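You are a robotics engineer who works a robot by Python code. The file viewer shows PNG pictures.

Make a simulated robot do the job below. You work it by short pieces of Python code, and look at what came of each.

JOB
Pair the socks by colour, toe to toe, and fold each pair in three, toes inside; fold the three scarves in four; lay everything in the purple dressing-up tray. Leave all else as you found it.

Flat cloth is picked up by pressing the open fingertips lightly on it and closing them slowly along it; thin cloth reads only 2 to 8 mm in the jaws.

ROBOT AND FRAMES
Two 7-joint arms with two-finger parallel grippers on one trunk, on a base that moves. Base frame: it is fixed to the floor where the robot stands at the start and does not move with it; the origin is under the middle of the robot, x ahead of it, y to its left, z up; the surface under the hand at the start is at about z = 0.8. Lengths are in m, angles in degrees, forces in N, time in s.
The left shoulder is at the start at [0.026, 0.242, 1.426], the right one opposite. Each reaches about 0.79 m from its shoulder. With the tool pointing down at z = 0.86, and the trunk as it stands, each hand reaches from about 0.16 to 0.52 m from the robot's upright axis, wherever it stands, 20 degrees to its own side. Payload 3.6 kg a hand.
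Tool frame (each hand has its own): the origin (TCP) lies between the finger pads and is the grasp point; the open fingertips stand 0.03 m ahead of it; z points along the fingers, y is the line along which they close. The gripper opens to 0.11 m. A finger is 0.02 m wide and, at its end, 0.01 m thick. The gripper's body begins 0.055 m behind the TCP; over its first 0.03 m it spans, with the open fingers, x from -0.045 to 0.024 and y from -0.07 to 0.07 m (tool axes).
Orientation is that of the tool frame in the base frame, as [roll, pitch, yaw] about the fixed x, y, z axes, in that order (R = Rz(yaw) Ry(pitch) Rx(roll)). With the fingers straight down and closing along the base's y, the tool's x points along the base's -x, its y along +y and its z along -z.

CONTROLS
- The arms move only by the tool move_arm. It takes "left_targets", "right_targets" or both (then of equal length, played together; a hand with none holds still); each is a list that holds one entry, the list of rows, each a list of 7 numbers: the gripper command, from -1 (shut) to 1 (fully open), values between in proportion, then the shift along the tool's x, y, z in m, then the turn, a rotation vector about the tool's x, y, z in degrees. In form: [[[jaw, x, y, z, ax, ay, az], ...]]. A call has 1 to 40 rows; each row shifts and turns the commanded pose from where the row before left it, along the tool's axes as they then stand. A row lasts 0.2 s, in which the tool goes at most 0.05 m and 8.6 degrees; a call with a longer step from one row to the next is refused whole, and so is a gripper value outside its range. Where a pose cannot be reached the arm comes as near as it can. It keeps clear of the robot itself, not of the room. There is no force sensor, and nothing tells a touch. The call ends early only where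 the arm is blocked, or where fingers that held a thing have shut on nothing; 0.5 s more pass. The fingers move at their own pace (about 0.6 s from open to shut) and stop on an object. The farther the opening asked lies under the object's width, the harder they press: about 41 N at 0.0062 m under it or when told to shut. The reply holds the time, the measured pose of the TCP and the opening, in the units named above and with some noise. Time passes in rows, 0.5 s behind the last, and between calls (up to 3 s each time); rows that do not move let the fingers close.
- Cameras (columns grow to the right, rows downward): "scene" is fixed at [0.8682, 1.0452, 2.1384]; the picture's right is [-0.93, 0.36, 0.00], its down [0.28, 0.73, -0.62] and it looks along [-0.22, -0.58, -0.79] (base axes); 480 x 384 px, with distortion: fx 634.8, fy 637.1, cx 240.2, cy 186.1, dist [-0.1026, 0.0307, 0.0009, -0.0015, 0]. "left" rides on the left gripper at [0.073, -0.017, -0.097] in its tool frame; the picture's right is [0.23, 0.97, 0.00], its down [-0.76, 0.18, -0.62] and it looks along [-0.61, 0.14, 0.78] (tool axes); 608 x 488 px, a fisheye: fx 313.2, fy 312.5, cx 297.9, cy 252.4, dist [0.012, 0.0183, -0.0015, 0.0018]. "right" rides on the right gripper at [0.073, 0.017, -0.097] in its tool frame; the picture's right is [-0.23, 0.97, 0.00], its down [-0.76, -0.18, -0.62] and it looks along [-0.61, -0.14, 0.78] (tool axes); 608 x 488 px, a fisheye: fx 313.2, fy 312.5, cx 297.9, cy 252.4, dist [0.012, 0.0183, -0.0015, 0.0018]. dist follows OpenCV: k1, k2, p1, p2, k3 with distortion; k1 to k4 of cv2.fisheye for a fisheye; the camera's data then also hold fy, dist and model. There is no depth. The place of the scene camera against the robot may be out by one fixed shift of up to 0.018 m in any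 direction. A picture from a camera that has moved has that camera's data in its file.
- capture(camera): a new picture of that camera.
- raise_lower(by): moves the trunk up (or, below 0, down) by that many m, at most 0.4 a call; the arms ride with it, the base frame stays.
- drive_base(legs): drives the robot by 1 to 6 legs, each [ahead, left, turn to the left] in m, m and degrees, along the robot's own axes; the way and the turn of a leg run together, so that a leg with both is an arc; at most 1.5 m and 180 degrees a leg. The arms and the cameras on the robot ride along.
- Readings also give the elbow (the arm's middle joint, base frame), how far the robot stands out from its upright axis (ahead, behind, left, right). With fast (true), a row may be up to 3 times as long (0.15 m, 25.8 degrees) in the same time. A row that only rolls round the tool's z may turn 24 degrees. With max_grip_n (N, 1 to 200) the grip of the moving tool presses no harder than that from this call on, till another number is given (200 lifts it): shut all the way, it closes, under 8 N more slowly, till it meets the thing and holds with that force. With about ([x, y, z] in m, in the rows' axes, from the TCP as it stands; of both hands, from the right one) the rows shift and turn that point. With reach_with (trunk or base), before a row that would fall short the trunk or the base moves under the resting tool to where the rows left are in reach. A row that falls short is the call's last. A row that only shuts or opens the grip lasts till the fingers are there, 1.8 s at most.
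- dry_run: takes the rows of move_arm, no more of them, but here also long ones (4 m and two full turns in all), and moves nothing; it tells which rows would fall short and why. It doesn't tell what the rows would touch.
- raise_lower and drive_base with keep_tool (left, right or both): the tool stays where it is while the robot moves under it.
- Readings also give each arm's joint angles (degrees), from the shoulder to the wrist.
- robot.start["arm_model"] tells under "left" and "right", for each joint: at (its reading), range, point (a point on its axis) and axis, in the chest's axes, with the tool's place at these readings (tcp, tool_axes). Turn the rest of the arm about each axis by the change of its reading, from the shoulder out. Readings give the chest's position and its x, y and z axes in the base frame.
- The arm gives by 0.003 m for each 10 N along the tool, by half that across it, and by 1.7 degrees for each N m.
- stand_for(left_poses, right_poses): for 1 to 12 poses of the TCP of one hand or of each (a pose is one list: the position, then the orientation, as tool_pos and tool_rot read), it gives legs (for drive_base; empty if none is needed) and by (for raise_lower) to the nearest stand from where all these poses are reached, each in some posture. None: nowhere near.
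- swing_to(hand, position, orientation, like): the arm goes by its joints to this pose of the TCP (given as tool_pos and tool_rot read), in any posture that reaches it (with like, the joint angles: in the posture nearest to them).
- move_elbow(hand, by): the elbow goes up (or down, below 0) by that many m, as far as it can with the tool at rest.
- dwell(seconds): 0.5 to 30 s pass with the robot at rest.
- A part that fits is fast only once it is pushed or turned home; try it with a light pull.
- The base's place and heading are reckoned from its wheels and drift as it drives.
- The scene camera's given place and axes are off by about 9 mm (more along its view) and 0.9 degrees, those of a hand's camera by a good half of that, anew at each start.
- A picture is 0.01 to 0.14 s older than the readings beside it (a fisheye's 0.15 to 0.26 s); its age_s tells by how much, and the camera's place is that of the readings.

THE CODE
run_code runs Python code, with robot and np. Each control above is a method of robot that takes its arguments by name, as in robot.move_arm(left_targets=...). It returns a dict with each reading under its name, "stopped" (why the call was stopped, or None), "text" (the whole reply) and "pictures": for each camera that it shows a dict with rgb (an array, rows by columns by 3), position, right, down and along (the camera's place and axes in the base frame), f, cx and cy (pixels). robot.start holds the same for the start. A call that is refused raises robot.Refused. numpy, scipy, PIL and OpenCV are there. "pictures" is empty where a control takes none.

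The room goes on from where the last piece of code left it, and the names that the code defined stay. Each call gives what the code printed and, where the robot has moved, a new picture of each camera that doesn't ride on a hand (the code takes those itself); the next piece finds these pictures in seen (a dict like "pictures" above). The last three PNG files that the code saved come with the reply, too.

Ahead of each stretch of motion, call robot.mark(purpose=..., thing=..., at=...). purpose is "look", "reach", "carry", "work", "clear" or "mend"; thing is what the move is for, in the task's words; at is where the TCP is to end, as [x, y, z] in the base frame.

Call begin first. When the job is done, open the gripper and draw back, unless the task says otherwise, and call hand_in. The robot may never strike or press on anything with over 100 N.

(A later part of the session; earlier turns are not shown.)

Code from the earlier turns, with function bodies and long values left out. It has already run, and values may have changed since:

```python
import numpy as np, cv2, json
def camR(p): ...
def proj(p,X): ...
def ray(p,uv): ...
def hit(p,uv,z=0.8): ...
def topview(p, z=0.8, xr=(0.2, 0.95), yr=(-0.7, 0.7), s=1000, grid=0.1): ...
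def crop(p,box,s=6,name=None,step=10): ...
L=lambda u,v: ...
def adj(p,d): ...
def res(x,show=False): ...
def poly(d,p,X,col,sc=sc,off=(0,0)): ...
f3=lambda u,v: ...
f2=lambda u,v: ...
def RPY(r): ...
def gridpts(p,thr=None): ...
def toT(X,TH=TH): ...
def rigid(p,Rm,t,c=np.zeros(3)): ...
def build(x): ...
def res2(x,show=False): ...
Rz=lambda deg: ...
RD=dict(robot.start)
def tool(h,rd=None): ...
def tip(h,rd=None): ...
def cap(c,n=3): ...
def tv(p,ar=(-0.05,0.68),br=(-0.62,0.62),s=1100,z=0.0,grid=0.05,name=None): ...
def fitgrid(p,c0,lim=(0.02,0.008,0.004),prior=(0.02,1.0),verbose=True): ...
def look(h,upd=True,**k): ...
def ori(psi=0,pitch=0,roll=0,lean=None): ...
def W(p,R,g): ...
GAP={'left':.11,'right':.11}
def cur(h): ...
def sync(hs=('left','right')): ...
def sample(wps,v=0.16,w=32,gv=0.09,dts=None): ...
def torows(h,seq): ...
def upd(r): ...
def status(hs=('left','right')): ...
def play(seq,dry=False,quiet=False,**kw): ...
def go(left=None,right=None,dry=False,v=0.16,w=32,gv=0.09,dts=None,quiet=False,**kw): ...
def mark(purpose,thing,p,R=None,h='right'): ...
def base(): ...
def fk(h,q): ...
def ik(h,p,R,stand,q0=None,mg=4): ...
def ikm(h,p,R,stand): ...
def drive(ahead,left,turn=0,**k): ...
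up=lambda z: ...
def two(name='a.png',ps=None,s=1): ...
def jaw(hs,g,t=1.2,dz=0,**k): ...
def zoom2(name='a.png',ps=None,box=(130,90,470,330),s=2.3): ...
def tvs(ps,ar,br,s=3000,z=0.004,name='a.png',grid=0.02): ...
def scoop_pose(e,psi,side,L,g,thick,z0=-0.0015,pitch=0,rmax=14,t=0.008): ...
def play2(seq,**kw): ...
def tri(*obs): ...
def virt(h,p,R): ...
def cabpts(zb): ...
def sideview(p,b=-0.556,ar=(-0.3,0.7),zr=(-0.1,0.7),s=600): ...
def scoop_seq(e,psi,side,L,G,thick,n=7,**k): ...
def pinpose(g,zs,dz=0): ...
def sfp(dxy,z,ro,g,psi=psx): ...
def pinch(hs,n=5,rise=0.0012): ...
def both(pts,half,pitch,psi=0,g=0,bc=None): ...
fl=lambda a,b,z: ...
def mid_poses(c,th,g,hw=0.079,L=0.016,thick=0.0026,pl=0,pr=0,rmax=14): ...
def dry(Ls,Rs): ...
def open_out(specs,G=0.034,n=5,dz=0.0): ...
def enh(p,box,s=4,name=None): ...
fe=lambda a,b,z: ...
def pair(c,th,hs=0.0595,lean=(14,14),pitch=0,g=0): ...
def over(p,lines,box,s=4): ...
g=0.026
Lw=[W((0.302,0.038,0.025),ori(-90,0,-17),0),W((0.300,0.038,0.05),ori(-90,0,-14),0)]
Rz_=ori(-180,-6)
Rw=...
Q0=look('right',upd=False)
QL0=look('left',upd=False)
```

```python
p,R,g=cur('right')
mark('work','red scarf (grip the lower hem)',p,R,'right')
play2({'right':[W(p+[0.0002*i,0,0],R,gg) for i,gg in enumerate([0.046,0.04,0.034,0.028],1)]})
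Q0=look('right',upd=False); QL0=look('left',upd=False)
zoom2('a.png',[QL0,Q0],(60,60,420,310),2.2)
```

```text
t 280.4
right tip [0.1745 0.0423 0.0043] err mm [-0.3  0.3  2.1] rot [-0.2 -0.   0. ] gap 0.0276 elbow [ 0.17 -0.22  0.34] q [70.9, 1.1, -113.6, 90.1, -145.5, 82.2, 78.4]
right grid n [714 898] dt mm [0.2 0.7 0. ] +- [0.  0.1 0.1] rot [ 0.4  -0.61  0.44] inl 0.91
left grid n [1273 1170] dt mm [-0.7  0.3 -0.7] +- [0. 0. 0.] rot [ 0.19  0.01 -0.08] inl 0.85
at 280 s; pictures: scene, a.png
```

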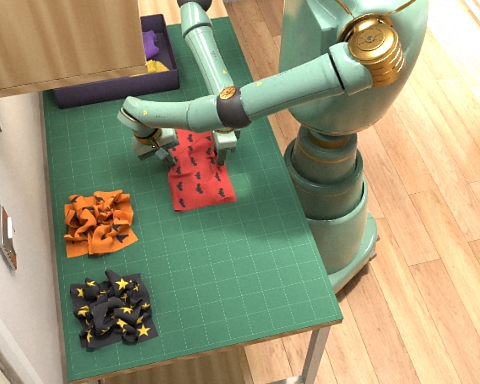

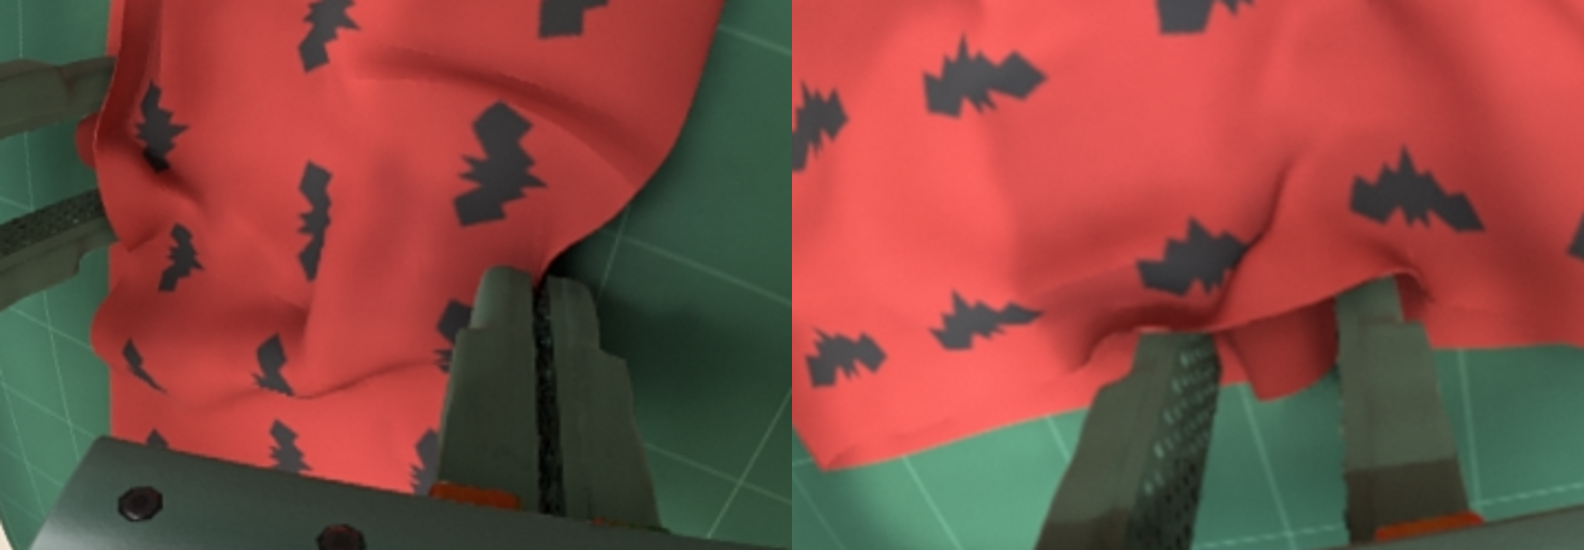

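```python
pinch(['right'],n=5,rise=0.0012)
print(RD['right_finger_gap'])
Lw=[W((0.302,0.038,0.03),ori(-90,0,-17),0),W((0.301,0.038,0.07),ori(-90,0,-15),0)]
Rw=[W((0.173,0.041,0.02),ori(-180,-8),0),W((0.171,0.040,0.056),ori(-180,-11),0)]
if RD['right_finger_gap']>0.0012:
    mark('work','red scarf (second fold: lift it by the middle)',Rw[-1][0],Rw[-1][1],'right')
    go(Lw,Rw,v=0.07)
QL=look('left',upd=False); QR=look('right',upd=False)
two('b.png',s=1.3);S=cap('scene',3); crop(S,(120,50,320,230),5,'c.png')
```

```text
t 282.4
right tip [0.1759 0.0422 0.0045] err mm [-0.3  0.2  1.1] rot [-0.2  0.1  0. ] gap 0.0087 elbow [ 0.17 -0.22  0.34] q [71.0, 1.1, -113.6, 89.9, -145.4, 82.1, 78.2]
0.0087
t 284.2 rows 7
left tip [0.3007 0.038  0.071 ] err mm [-0.3  0.   1. ] rot [-0.  -0.1 -0.1] gap 0.0021 elbow [0.18 0.25 0.39] q [79.2, 5.7, -103.3, 59.5, 124.6, -93.8, -9.2]
right tip [0.1704 0.0409 0.0568] err mm [-0.6  0.9  0.8] rot [-0.4  0.  -0.1] gap 0.0087 elbow [ 0.18 -0.22  0.38] q [77.8, 1.5, -113.4, 101.3, -149.3, 89.4, 84.3]
left grid n [1555 1307] dt mm [-0.6  1.1 -2.2] +- [0.  0.1 0. ] rot [ 0.25 -0.08 -0.02] inl 0.9
right grid n [1266 1708] dt mm [-0.4  0.6 -0.1] +- [0.  0.1 0. ] rot [ 0.37 -0.58  0.44] inl 0.91
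at 285 s; pictures: scene, b.png, c.png
```

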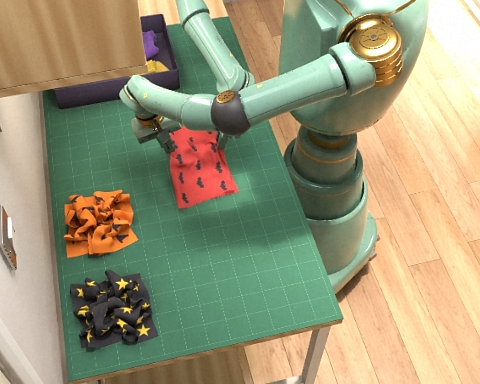

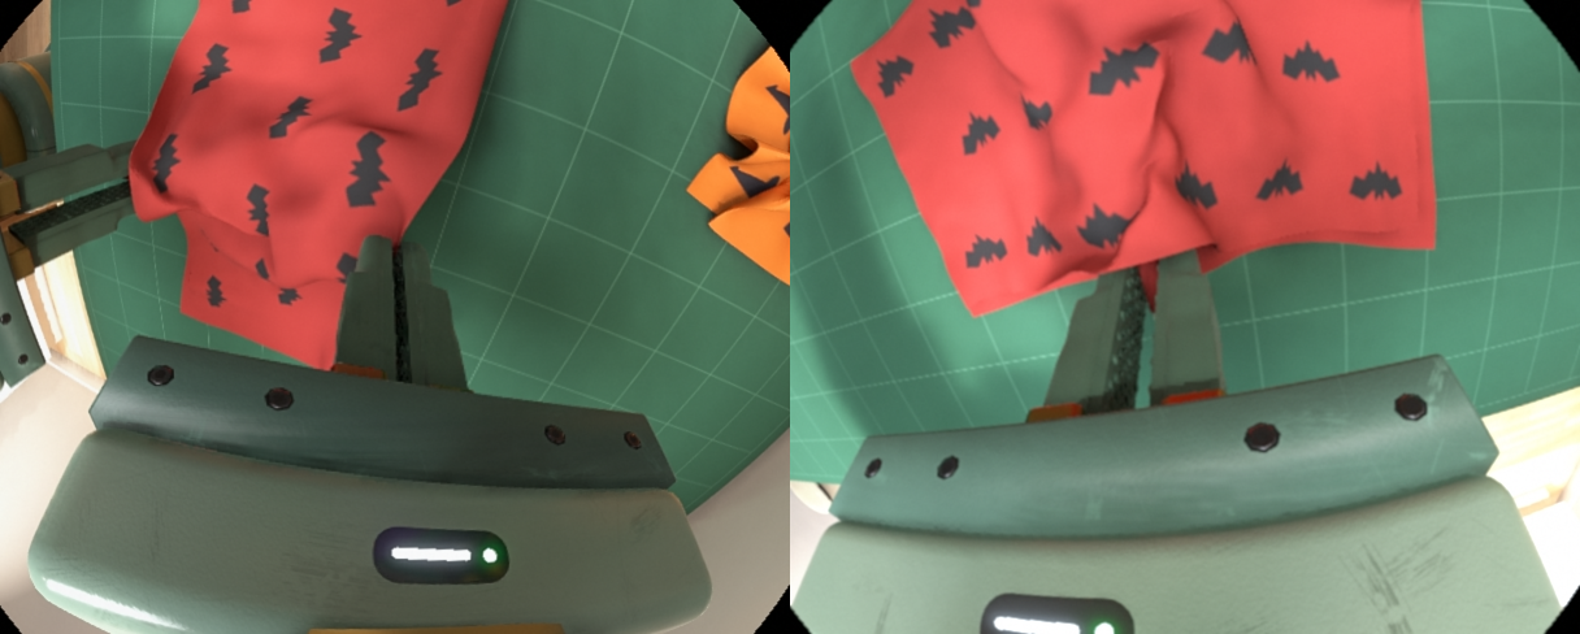

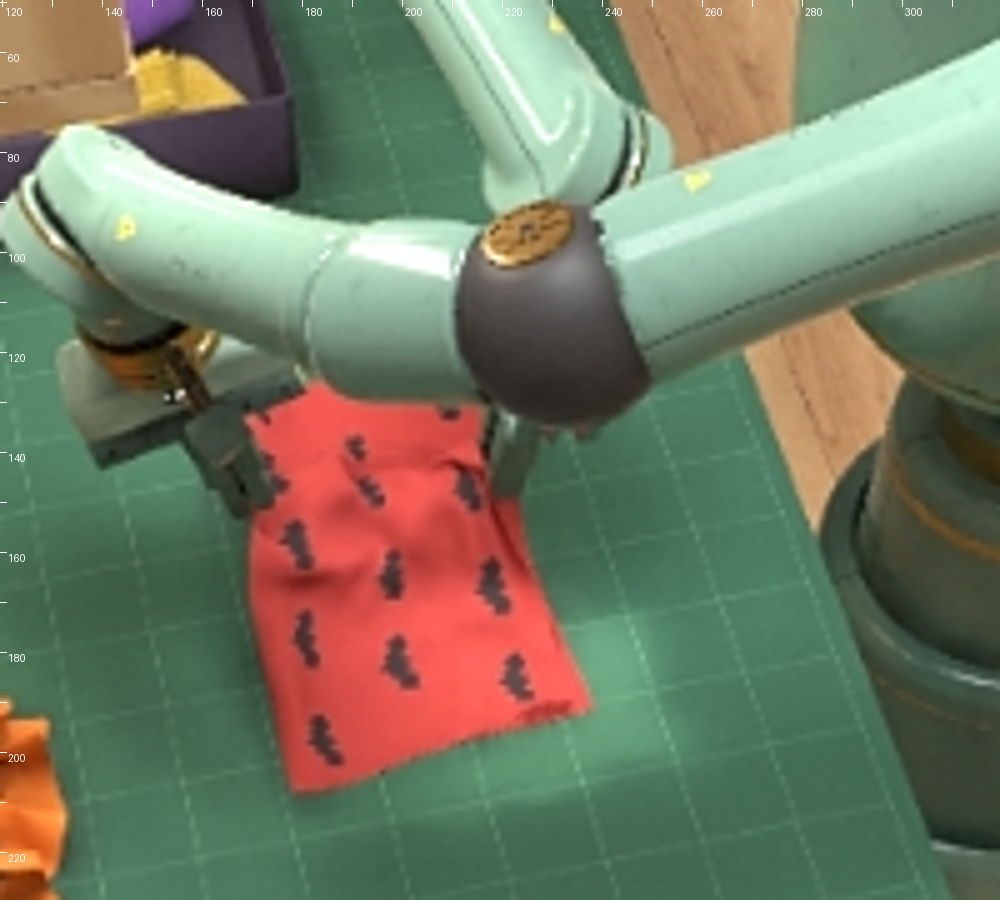

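```python
def pairZ(c,th,hs=0.066,lean=(15,11),fwd=0,dz=0.016):
    d=np.array([np.cos(np.radians(th)),np.sin(np.radians(th)),0]); c=np.array(c,float)
    ln=(fwd,0) if fwd else None
    return W(c+hs*d,ori(-90+th,0,-lean[0],lean=ln),0),W(c-hs*d-up(dz),ori(-180+th,-lean[1],0,lean=ln),0)
P=[pairZ((0.233,0.038,0.12),0),pairZ((0.228,0.036,0.178),0,0.067)]
r=go([p[0] for p in P],[p[1] for p in P],dry=True)
if 'every row' in r['text']:
    mark('work','red scarf (second fold: lift it by the middle)',P[-1][1][0],P[-1][1][1],'right')
    go([p[0] for p in P],[p[1] for p in P],v=0.1)
    QL=look('left',upd=False); QR=look('right',upd=False)
    two('b.png',s=1.3);S=cap('scene',3); crop(S,(120,50,320,230),5,'c.png')
```

```text
6 rows: every row is in reach
t 287.2 rows 8
left tip [0.2947 0.0356 0.1785] err mm [-0.3 -0.4  0.5] rot [ 0.  -0.1  0. ] gap 0.0021 elbow [0.19 0.27 0.45] q [91.1, 10.4, -101.0, 72.8, 135.6, -102.7, 2.2]
right tip [0.1606 0.0362 0.1621] err mm [-0.4  0.2  0.1] rot [-0.3 -0.1 -0.1] gap 0.0087 elbow [ 0.2  -0.23  0.44] q [89.7, 3.7, -105.1, 113.8, -141.3, 99.3, 83.6]
left grid n [2171 1948] dt mm [ 0.5  0.7 -1.1] +- [0.1 0.1 0.1] rot [ 0.33 -0.17  0.09] inl 0.97
right grid n [3048 3103] dt mm [-0.6 -0.7 -0.7] +- [0.1 0.1 0. ] rot [ 0.27 -0.6   0.41] inl 0.92
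at 288 s; pictures: scene, b.png, c.png
```

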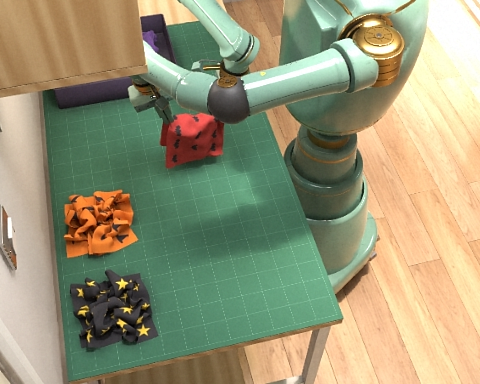

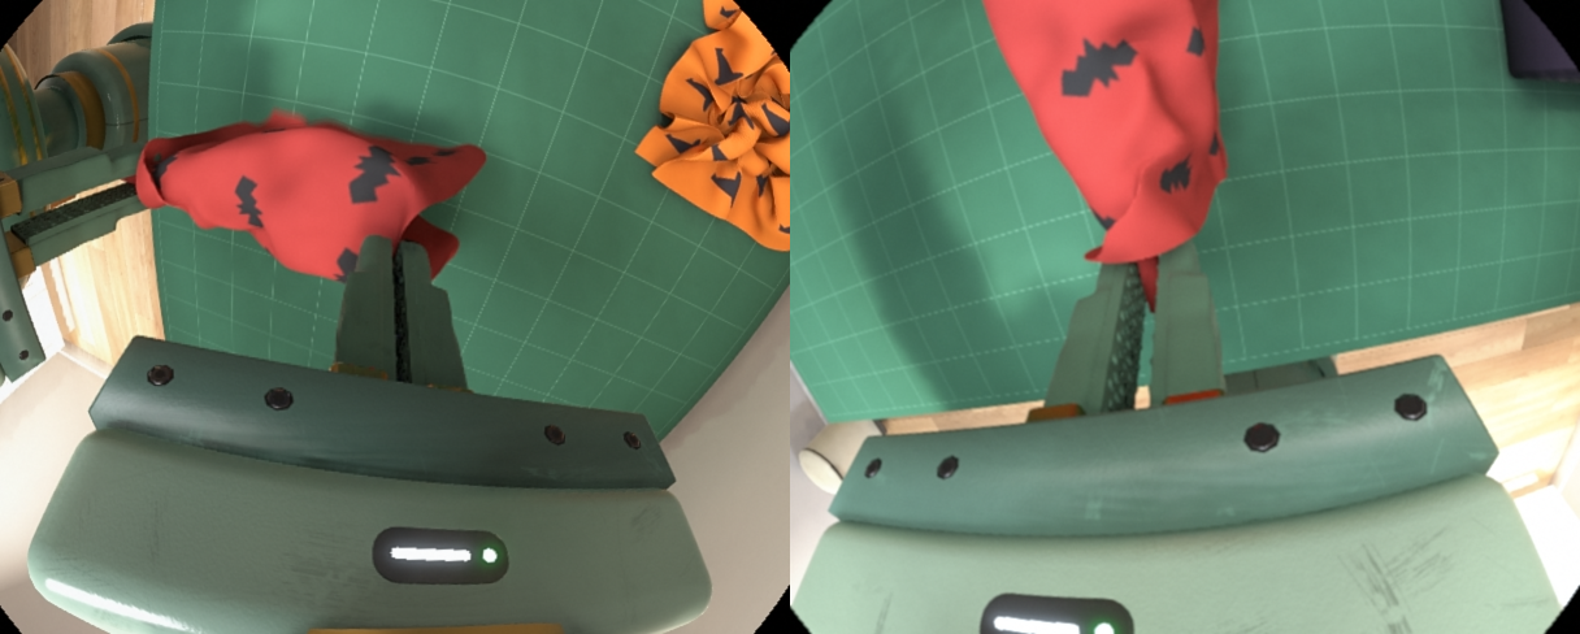

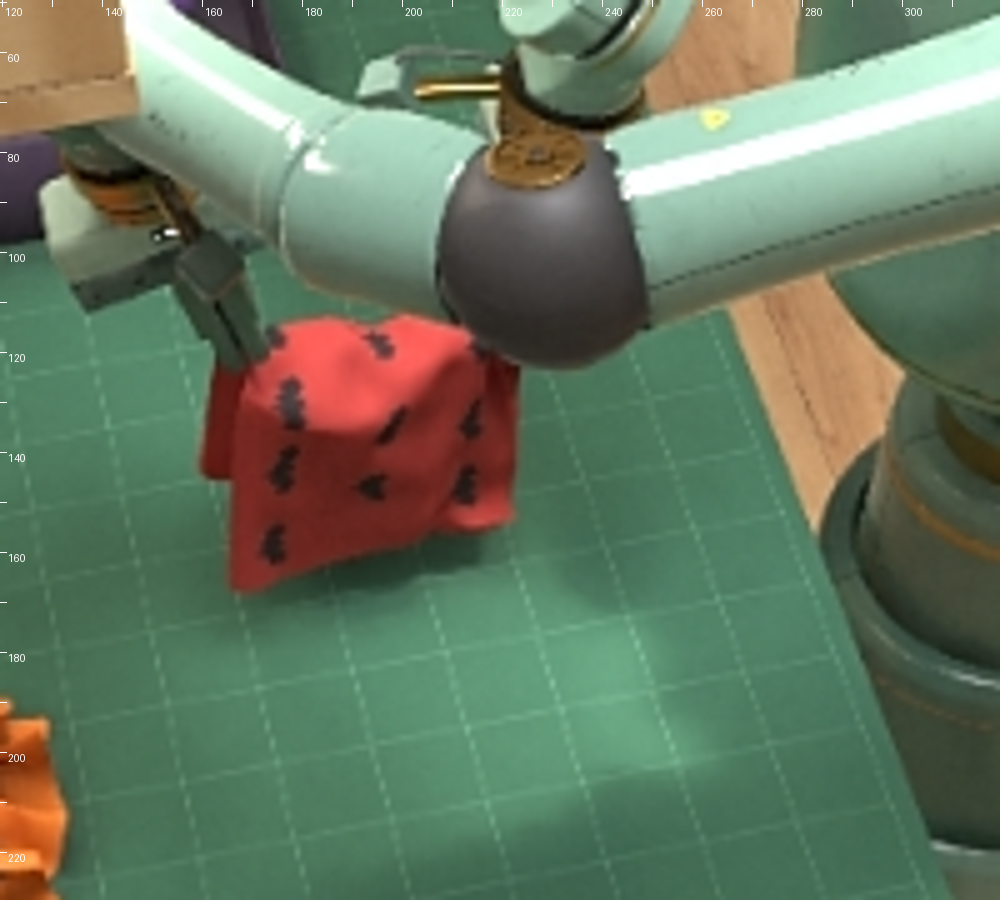

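```python
P=[pairZ((0.226,0.012,0.20),30,0.067),pairZ((0.228,-0.025,0.24),62,0.067,fwd=3),pairZ((0.235,-0.06,0.268),90,0.067,fwd=10)]
r=go([p[0] for p in P],[p[1] for p in P],dry=True,w=28)
if 'every row' in r['text']:
    mark('carry','red scarf (to the tray)',P[-1][1][0]+[0,-0.31,0],P[-1][1][1],'right')
    go([p[0] for p in P],[p[1] for p in P],v=0.1,w=28)
    QL=look('left',upd=False); QR=look('right',upd=False)
    two('b.png',s=1.3);S=cap('scene',3); crop(S,(120,0,320,180),5,'c.png')
```

```text
18 rows: every row is in reach
t 292.9 rows 18
left tip [0.2347 0.006  0.2687] err mm [-0.3 -1.   0.7] rot [ 0.1 -0.2  0.1] gap 0.0021 elbow [0.16 0.33 0.59] q [118.2, 20.9, -114.8, 117.8, 107.6, -60.3, 109.9]
right tip [ 0.2344 -0.126   0.2526] err mm [-0.6  1.   0.6] rot [ 0.3 -0.2  0.1] gap 0.0023 elbow [ 0.12 -0.43  0.55] q [114.0, 43.1, -114.9, 127.3, -113.9, 71.1, -26.1]
left grid n [2148 2247] dt mm [-1.8  0.3 -2. ] +- [0.2 0.1 0.1] rot [ 0.52 -0.36  0.34] inl 0.94
right grid n [2177 1850] dt mm [ 0.1  0.3 -0.7] +- [0.1 0.2 0.1] rot [ 0.26 -0.08  0.39] inl 0.95
at 294 s; pictures: scene, b.png, c.png
```

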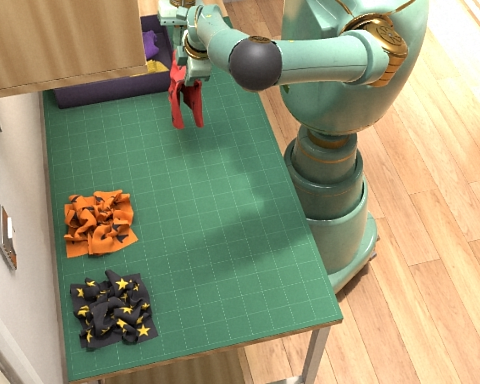

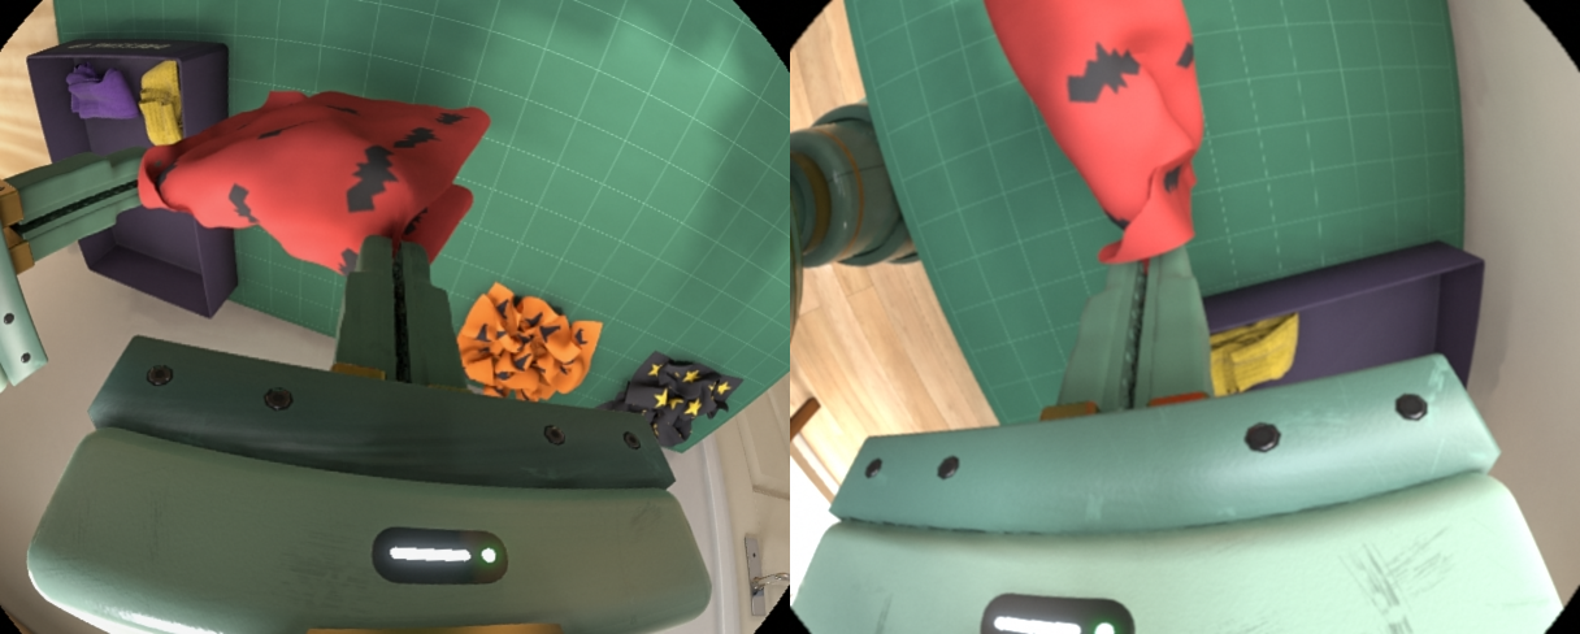

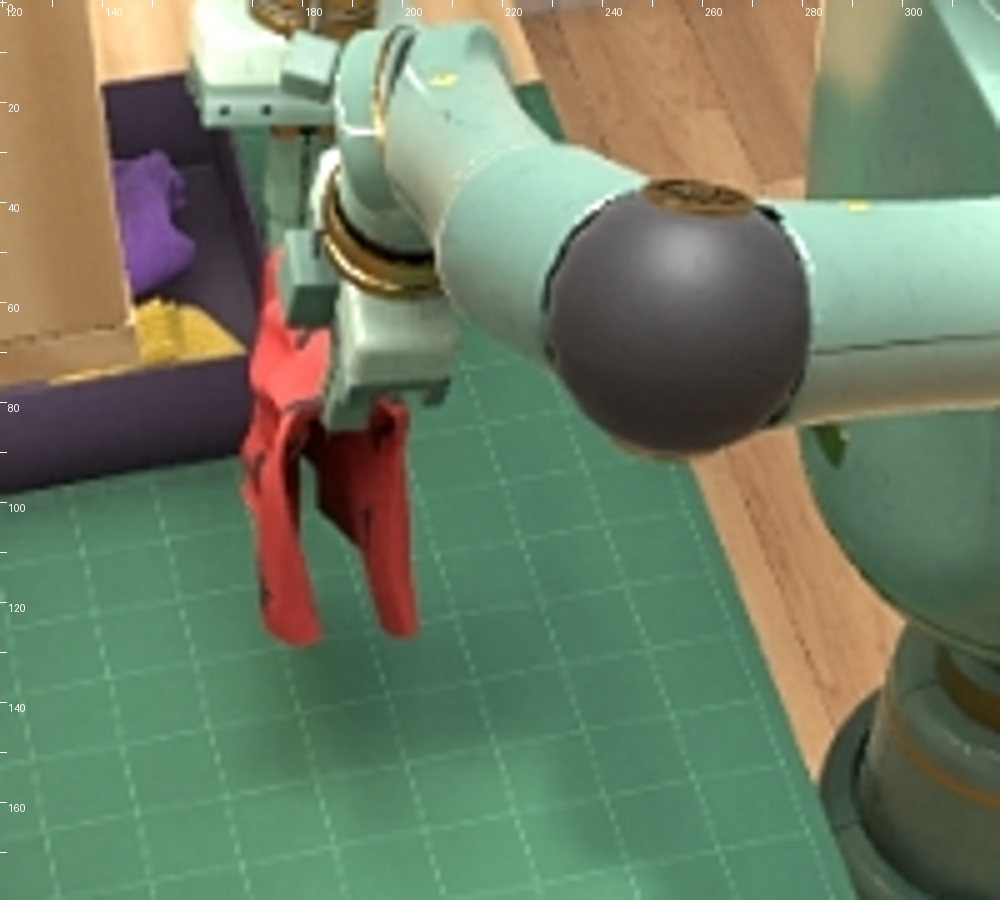

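```python
print(tri((QL,(377,91)),(S,(201,127))),tri((QL,(364,150)),(S,(180,128))))
print('floor thing',hit(QR,[(18,312),(2,335)],-0.8),hit(QR,[(18,312),(2,335)],-0.4))
crop(QR,(0,180,200,420),4,'a.png')
print('tray',hit(QL,[(27/1.3,55/1.3),(203/1.3,36/1.3),(212/1.3,317/1.3),(88/1.3,268/1.3)],0.078), hit(QR,[((1484-790)/1.3,262/1.3)],0.078))
print(RD['stands out'])
```

```text
(array([0.2113, 0.0273, 0.1211]), np.float64(0.0018)) (array([0.2647, 0.0318, 0.134 ]), np.float64(0.0037))
floor thing [[-1.32858078 -0.60201482 -0.8       ]
 [-1.61213814 -0.71884923 -0.8       ]] [[-0.80215968 -0.42762607 -0.4       ]
 [-0.9902646  -0.50513111 -0.4       ]]
tray [[ 0.2227177  -0.51426699  0.078     ]
 [ 0.20120538 -0.22289609  0.078     ]
 [ 0.57870829 -0.25052296  0.078     ]
 [ 0.5818781  -0.52203107  0.078     ]] [[ 0.58222155 -0.25504416  0.078     ]]
[0.44, 0.32, 0.39, 0.51]
at 294 s; pictures: a.png
```

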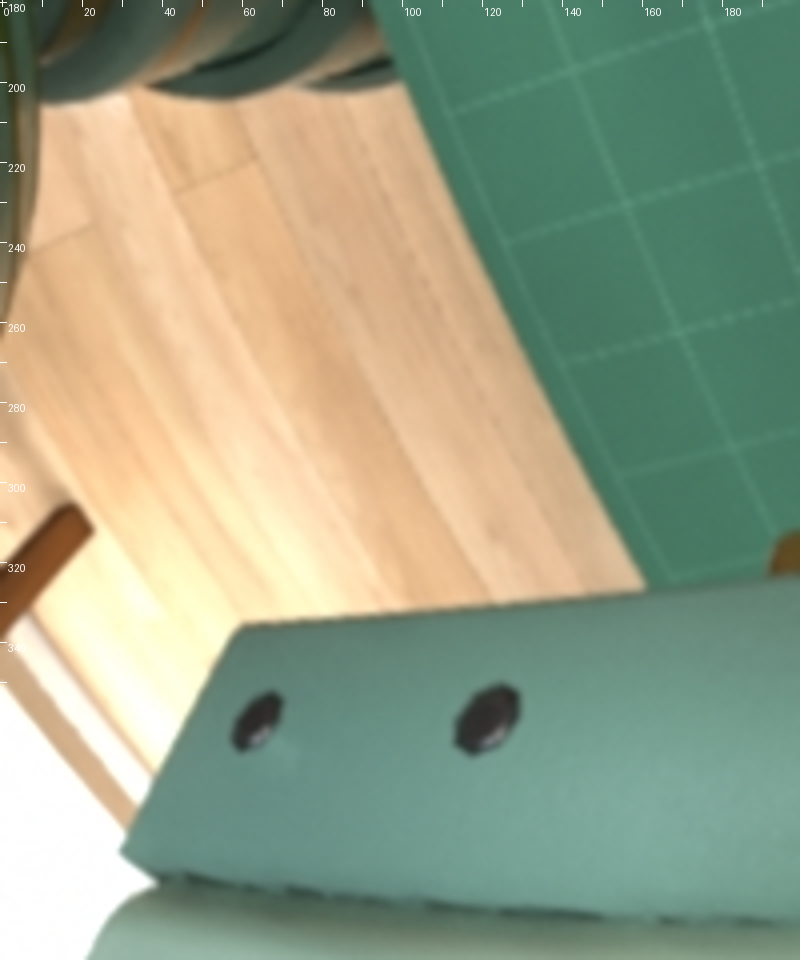

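```python
mark('carry','red scarf (to the tray)',cur('right')[0]+[0,-0.31,0],cur('right')[1],'right')
r=drive(0.0,-0.31,0)
for h in GAP: GAP[h]=0
status()
QL=look('left',upd=False); QR=look('right',upd=False)
two('b.png',s=1.3)
```

```text
stopped None base (array([-0.15999373, -0.31111679]), np.float64(0.6927208846537187)) t 296.0
left tip [ 0.2394 -0.304   0.2688] err mm [0. 0. 0.] rot [0. 0. 0.] gap 0.0021 elbow [0.16 0.02 0.59] q [118.2, 21.0, -114.7, 117.8, 107.6, -60.4, 109.7]
right tip [ 0.2391 -0.4368  0.2528] err mm [0. 0. 0.] rot [0. 0. 0.] gap 0.0023 elbow [ 0.13 -0.75  0.55] q [114.0, 43.2, -114.9, 127.3, -113.9, 71.2, -26.1]
left grid n [2003 2138] dt mm [-2.   0.  -2.6] +- [0.2 0.1 0.1] rot [ 0.73 -0.45  0.25] inl 0.96
right grid n [880 790] dt mm [ 1.2  1.2 -1.3] +- [0.5 0.5 0.5] rot [0.36 0.1  0.41] inl 0.99
at 296 s; pictures: scene, b.png
```

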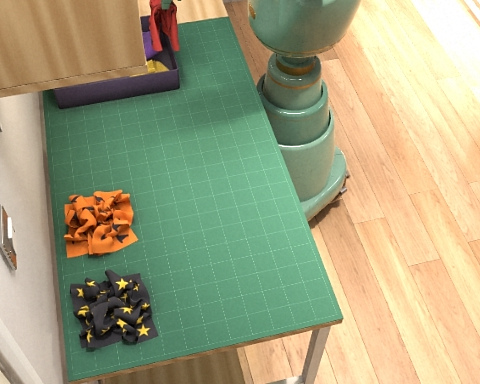

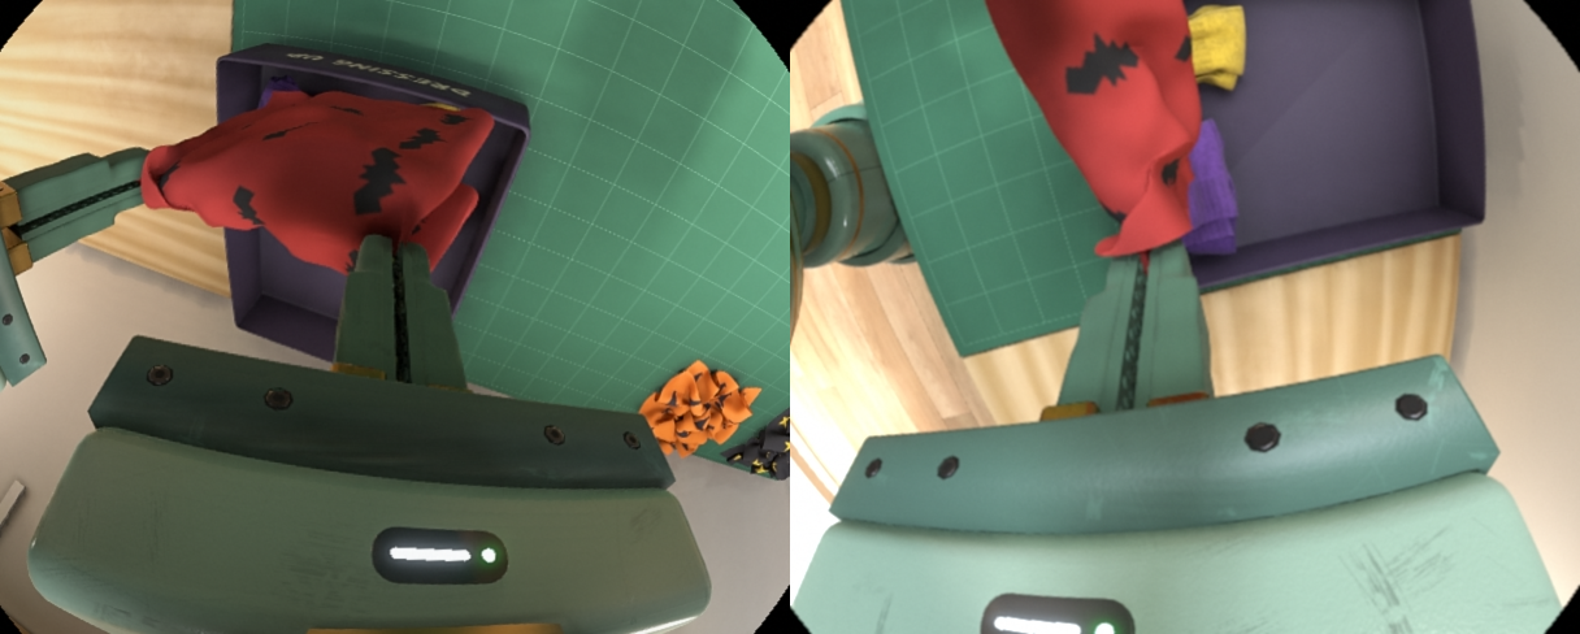

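```python
bt=-0.385
P=[pairZ((0.34,-0.38,0.245),90,0.067,fwd=30),pairZ((0.46,bt,0.205),90,0.067,fwd=42),pairZ((0.535,bt,0.178),90,0.067,fwd=46)]
r=go([p[0] for p in P],[p[1] for p in P],dry=True,w=28)
if 'every row' in r['text']:
    mark('carry','red scarf (into the tray)',P[-1][1][0],P[-1][1][1],'right')
    go([p[0] for p in P],[p[1] for p in P],v=[0.13,0.13,0.09],w=28)
    QL=cap('left'); QR=cap('right')
    two('b.png',s=1.3)
```

```text
12 rows: every row is in reach
t 300.3 rows 16
left tip [ 0.5349 -0.3189  0.178 ] err mm [-0.1 -0.9  0. ] rot [-0.1 -0.2  0.1] gap 0.0021 elbow [ 0.2  -0.07  0.45] q [92.1, 3.5, -120.0, 59.1, 61.6, -34.8, 92.9]
right tip [ 0.5354 -0.4531  0.1618] err mm [ 0.4 -1.1 -0.2] rot [-0.1 -0.1  0. ] gap 0.0023 elbow [ 0.18 -0.66  0.44] q [89.3, 26.0, -114.5, 72.6, -145.7, 35.7, -19.4]
at 300 s; pictures: scene, b.png
```

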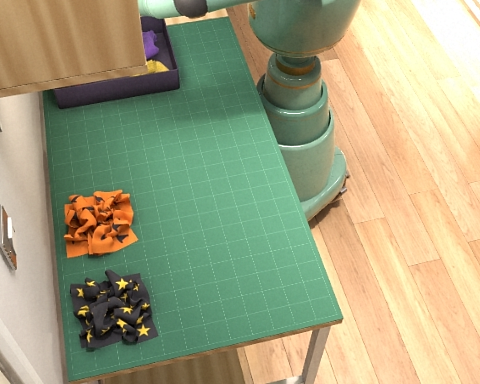

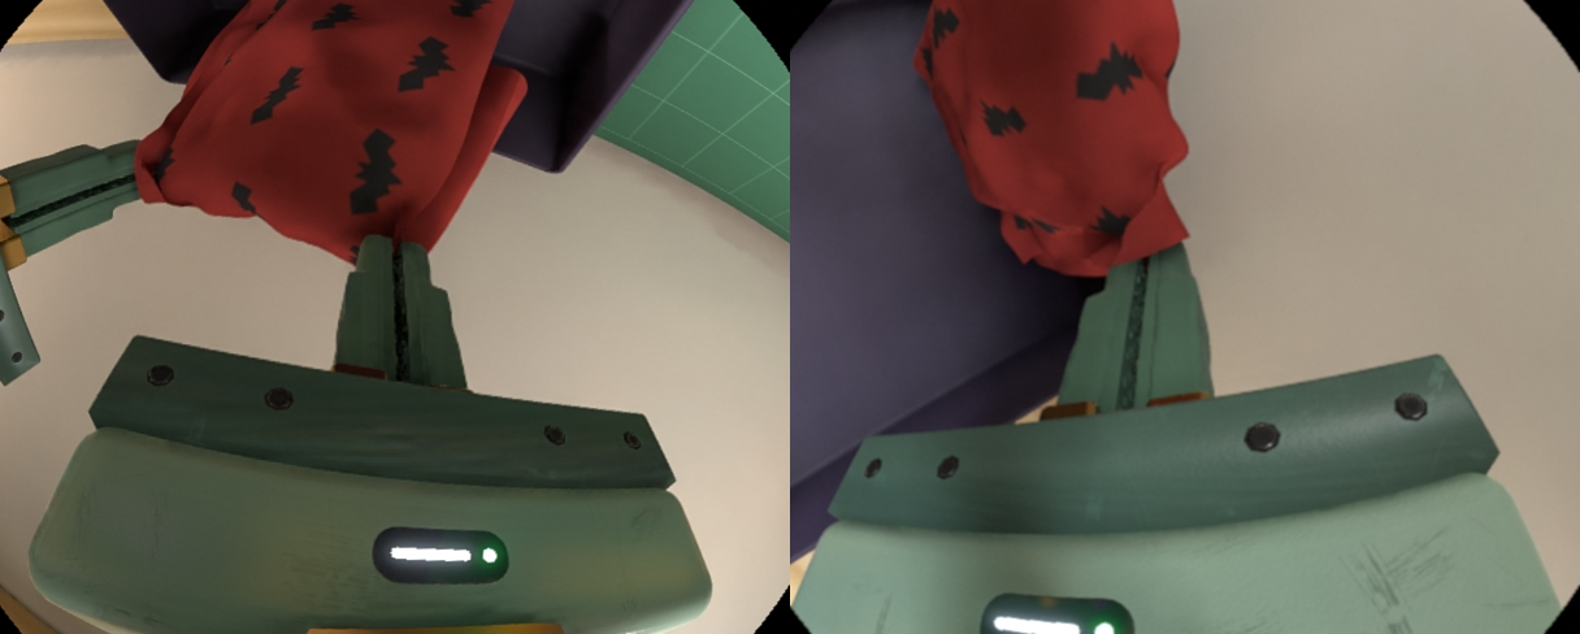

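```python
print(hit(QL,[(400,57)],0.05),hit(QL,[(400,57)],0.035),'far left rim corner',hit(QL,[(557/1.3,172/1.3)],0.078))
spec=[(0.523,0.159,44,.016),(0.49,0.132,38,.016),(0.45,0.088,28,.015),(0.425,0.056,17,.013)]
P=[pairZ((a,bt,z),90,0.067,fwd=f,dz=dz,lean=(15,10)) for a,z,f,dz in spec]
r=go([p[0] for p in P],[p[1] for p in P],dry=True,w=25)
if 'every row' in r['text']:
    mark('carry','red scarf (lay it in the tray)',P[-1][1][0],P[-1][1][1],'right')
    go([p[0] for p in P],[p[1] for p in P],v=0.08,w=25)
    QL=cap('left'); QR=cap('right')
    two('b.png',s=1.3)
```

```text
[[ 0.54907199 -0.29038203  0.05      ]] [[ 0.56363066 -0.28941005  0.035     ]] far left rim corner [[ 0.58608076 -0.25131129  0.078     ]]
8 rows: every row is in reach
t 303.5 rows 13
left tip [ 0.4243 -0.3185  0.0572] err mm [-0.7 -0.5  1.2] rot [-0.1  0.1  0.1] gap 0.0021 elbow [ 0.19 -0.07  0.4 ] q [83.6, 3.2, -118.7, 56.9, 101.3, -43.9, 67.7]
right tip [ 0.4256 -0.4531  0.0434] err mm [ 0.6 -1.1  0.4] rot [0.1 0.2 0. ] gap 0.0023 elbow [ 0.18 -0.65  0.41] q [84.8, 23.0, -120.2, 69.7, -107.4, 42.5, -46.8]
at 303 s; pictures: scene, b.png
```

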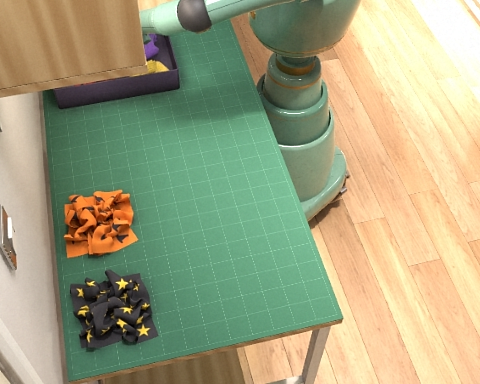

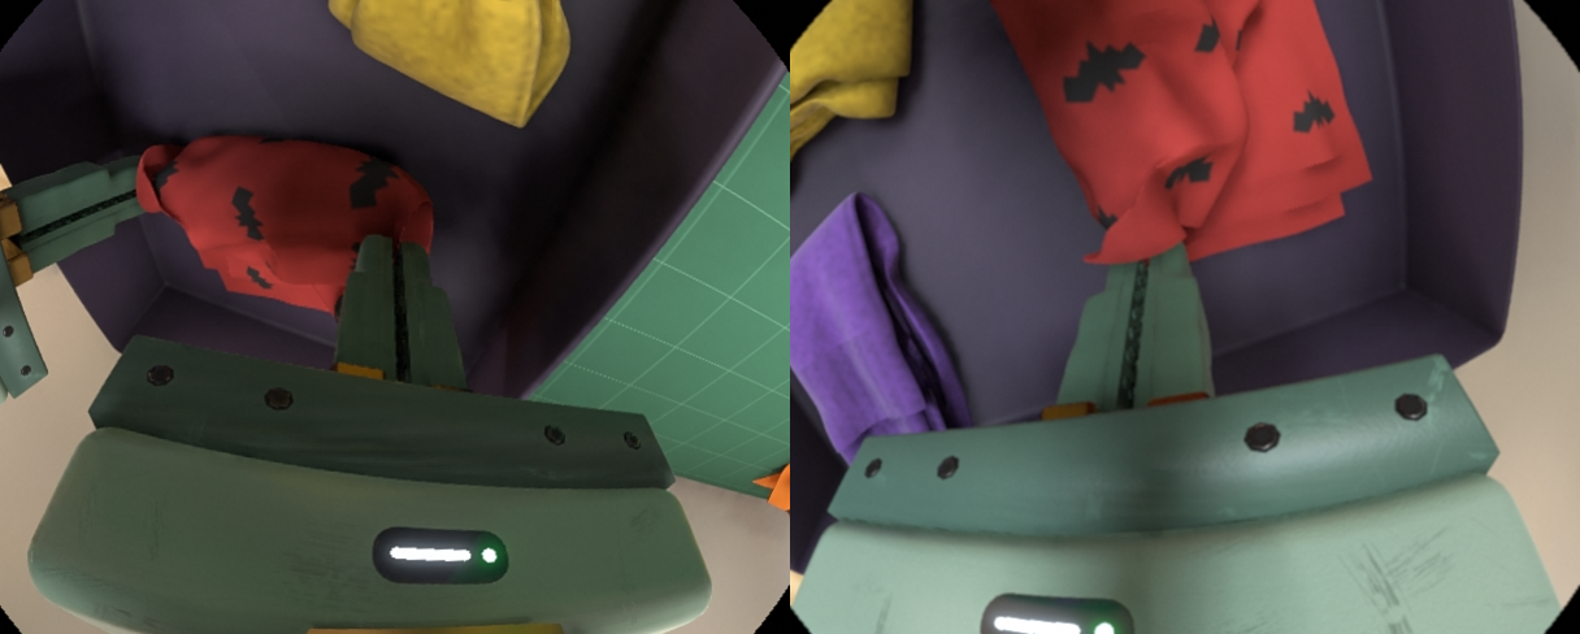

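```python
print(hit(QR,[((1372-790)/1.3,181/1.3),((1345-790)/1.3,215/1.3),((1335-790)/1.3,157/1.3),((1310-790)/1.3,5/1.3)],0.012))
print('floor corner',hit(QR,[((1405-790)/1.3,289/1.3)],0.008),'rim',hit(QR,[((1503-790)/1.3,338/1.3)],0.078))
print('socks',hit(QL,[(523/1.3,126/1.3)],0.02),hit(QR,[((940-790)/1.3,330/1.3)],0.015))
spec=[(0.408,0.043,11,.015),(0.396,0.032,6,.013)]
P=[pairZ((a,bt,z),90,0.067,fwd=f,dz=dz,lean=(15,10)) for a,z,f,dz in spec]
mark('carry','red scarf (lay it in the tray)',P[-1][1][0],P[-1][1][1],'right')
go([p[0] for p in P],[p[1] for p in P],v=0.06,w=20)
QL=cap('left'); QR=cap('right')
two('b.png',s=1.3)
```

```text
[[ 0.54712591 -0.45038348  0.012     ]
 [ 0.52779745 -0.46456758  0.012     ]
 [ 0.52551336 -0.43494849  0.012     ]
 [ 0.52646396 -0.36176995  0.012     ]]
floor corner [[ 0.57352492 -0.52087008  0.008     ]] rim [[ 0.58090629 -0.52362509  0.078     ]]
socks [[ 0.37122415 -0.28704295  0.02      ]] [[ 0.3314219  -0.45864529  0.015     ]]
t 304.9 rows 5
left tip [ 0.3952 -0.3191  0.0332] err mm [-0.8 -1.1  1.2] rot [ 0.  -0.2  0.1] gap 0.0021 elbow [ 0.18 -0.09  0.38] q [78.4, 1.4, -112.9, 48.8, 114.2, -54.7, 58.8]
right tip [ 0.3964 -0.4529  0.0197] err mm [ 0.4 -0.9  0.7] rot [-0.1  0.3 -0. ] gap 0.0023 elbow [ 0.18 -0.64  0.4 ] q [81.4, 20.8, -118.1, 63.0, -95.6, 51.2, -61.9]
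at 305 s; pictures: scene, b.png
```

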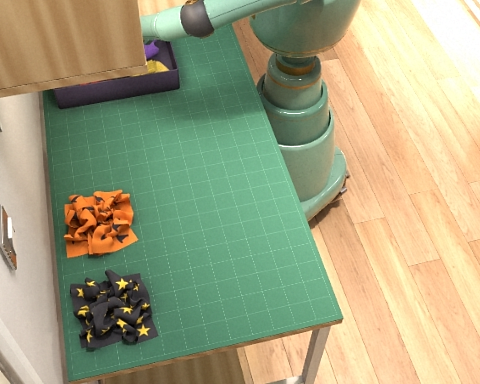

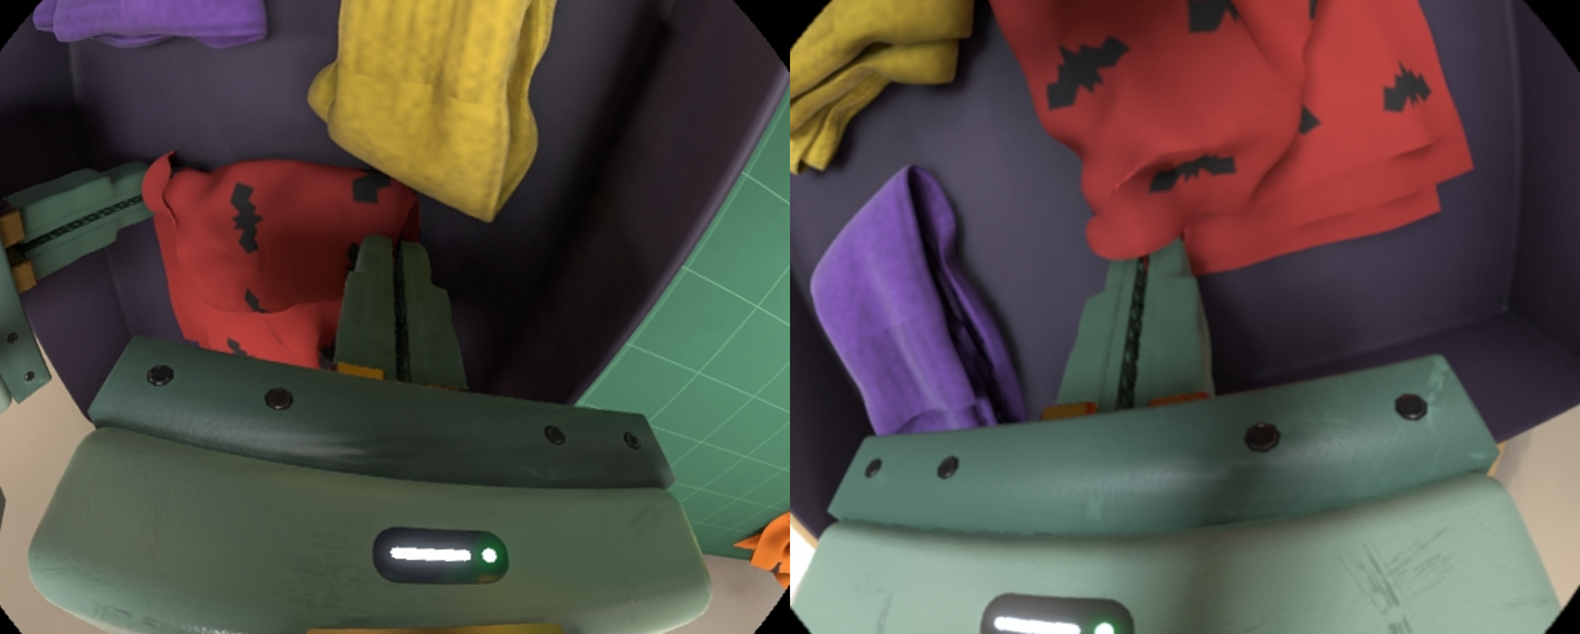

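```python
pl,Rl,_=cur('left'); pr,Rr,_=cur('right')
mark('clear','red scarf (let go in the tray)',pr+[0,-0.015,0.1],Rr,'right')
play({'left':[W(pl+[-0.001*i,0.0035*i,0],Rl,g) for i,g in enumerate([0.009,0.016,0.023,0.03],1)],'right':[W(pr+[-0.001*i,-0.001*i,0.0005*i],Rr,g) for i,g in enumerate([0.008,0.013,0.018,0.02],1)]})
Q0L=cap('left'); Q0R=cap('right'); two('a.png',[Q0L,Q0R],1.0)
pl,Rl,gl=cur('left'); pr,Rr,gr=cur('right')
Lw=[W(pl+[0,0.008,0.02],Rl,gl),W((0.40,-0.29,0.12),ori(0,3,-10),gl)]
Rw=[W(pr+[0,-0.016,0.018],Rr,gr),W((0.41,-0.475,0.12),ori(-90,-3,0,lean=(8,0)),0.03)]
go(Lw,Rw,v=[0.05,0.12])
QL=cap('left'); QR=cap('right')
two('b.png',s=1.3); tvs([QL,QR],(0.34,0.59),(-0.53,-0.25),2600,0.014,'c.png',0.02)
```

```text
t 306.2 rows 4
left tip [ 0.3913 -0.3045  0.0329] err mm [-0.7 -0.5  0.9] rot [-0.1 -0.1  0. ] gap 0.03 elbow [ 0.18 -0.07  0.38] q [79.1, 4.5, -113.4, 53.1, 112.8, -53.7, 60.0]
right tip [ 0.3928 -0.4575  0.0213] err mm [ 0.8 -1.5  0.3] rot [-0.1  0.3 -0. ] gap 0.0182 elbow [ 0.18 -0.64  0.4 ] q [81.9, 22.0, -118.4, 64.8, -96.2, 50.9, -61.0]
t 308.5 rows 8
left tip [ 0.3996 -0.2902  0.1207] err mm [-0.4 -0.2  0.7] rot [-0.1  0.   0. ] gap 0.03 elbow [ 0.2  -0.06  0.44] q [90.7, 6.2, -113.6, 59.3, 122.6, -68.1, 67.6]
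right tip [ 0.4107 -0.4767  0.1203] err mm [ 0.7 -1.7  0.3] rot [ 0.   0.2 -0. ] gap 0.0306 elbow [ 0.19 -0.66  0.47] q [96.8, 24.5, -122.0, 75.2, -100.5, 62.0, -56.3]
at 308 s; pictures: scene, a.png, b.png, c.png
```

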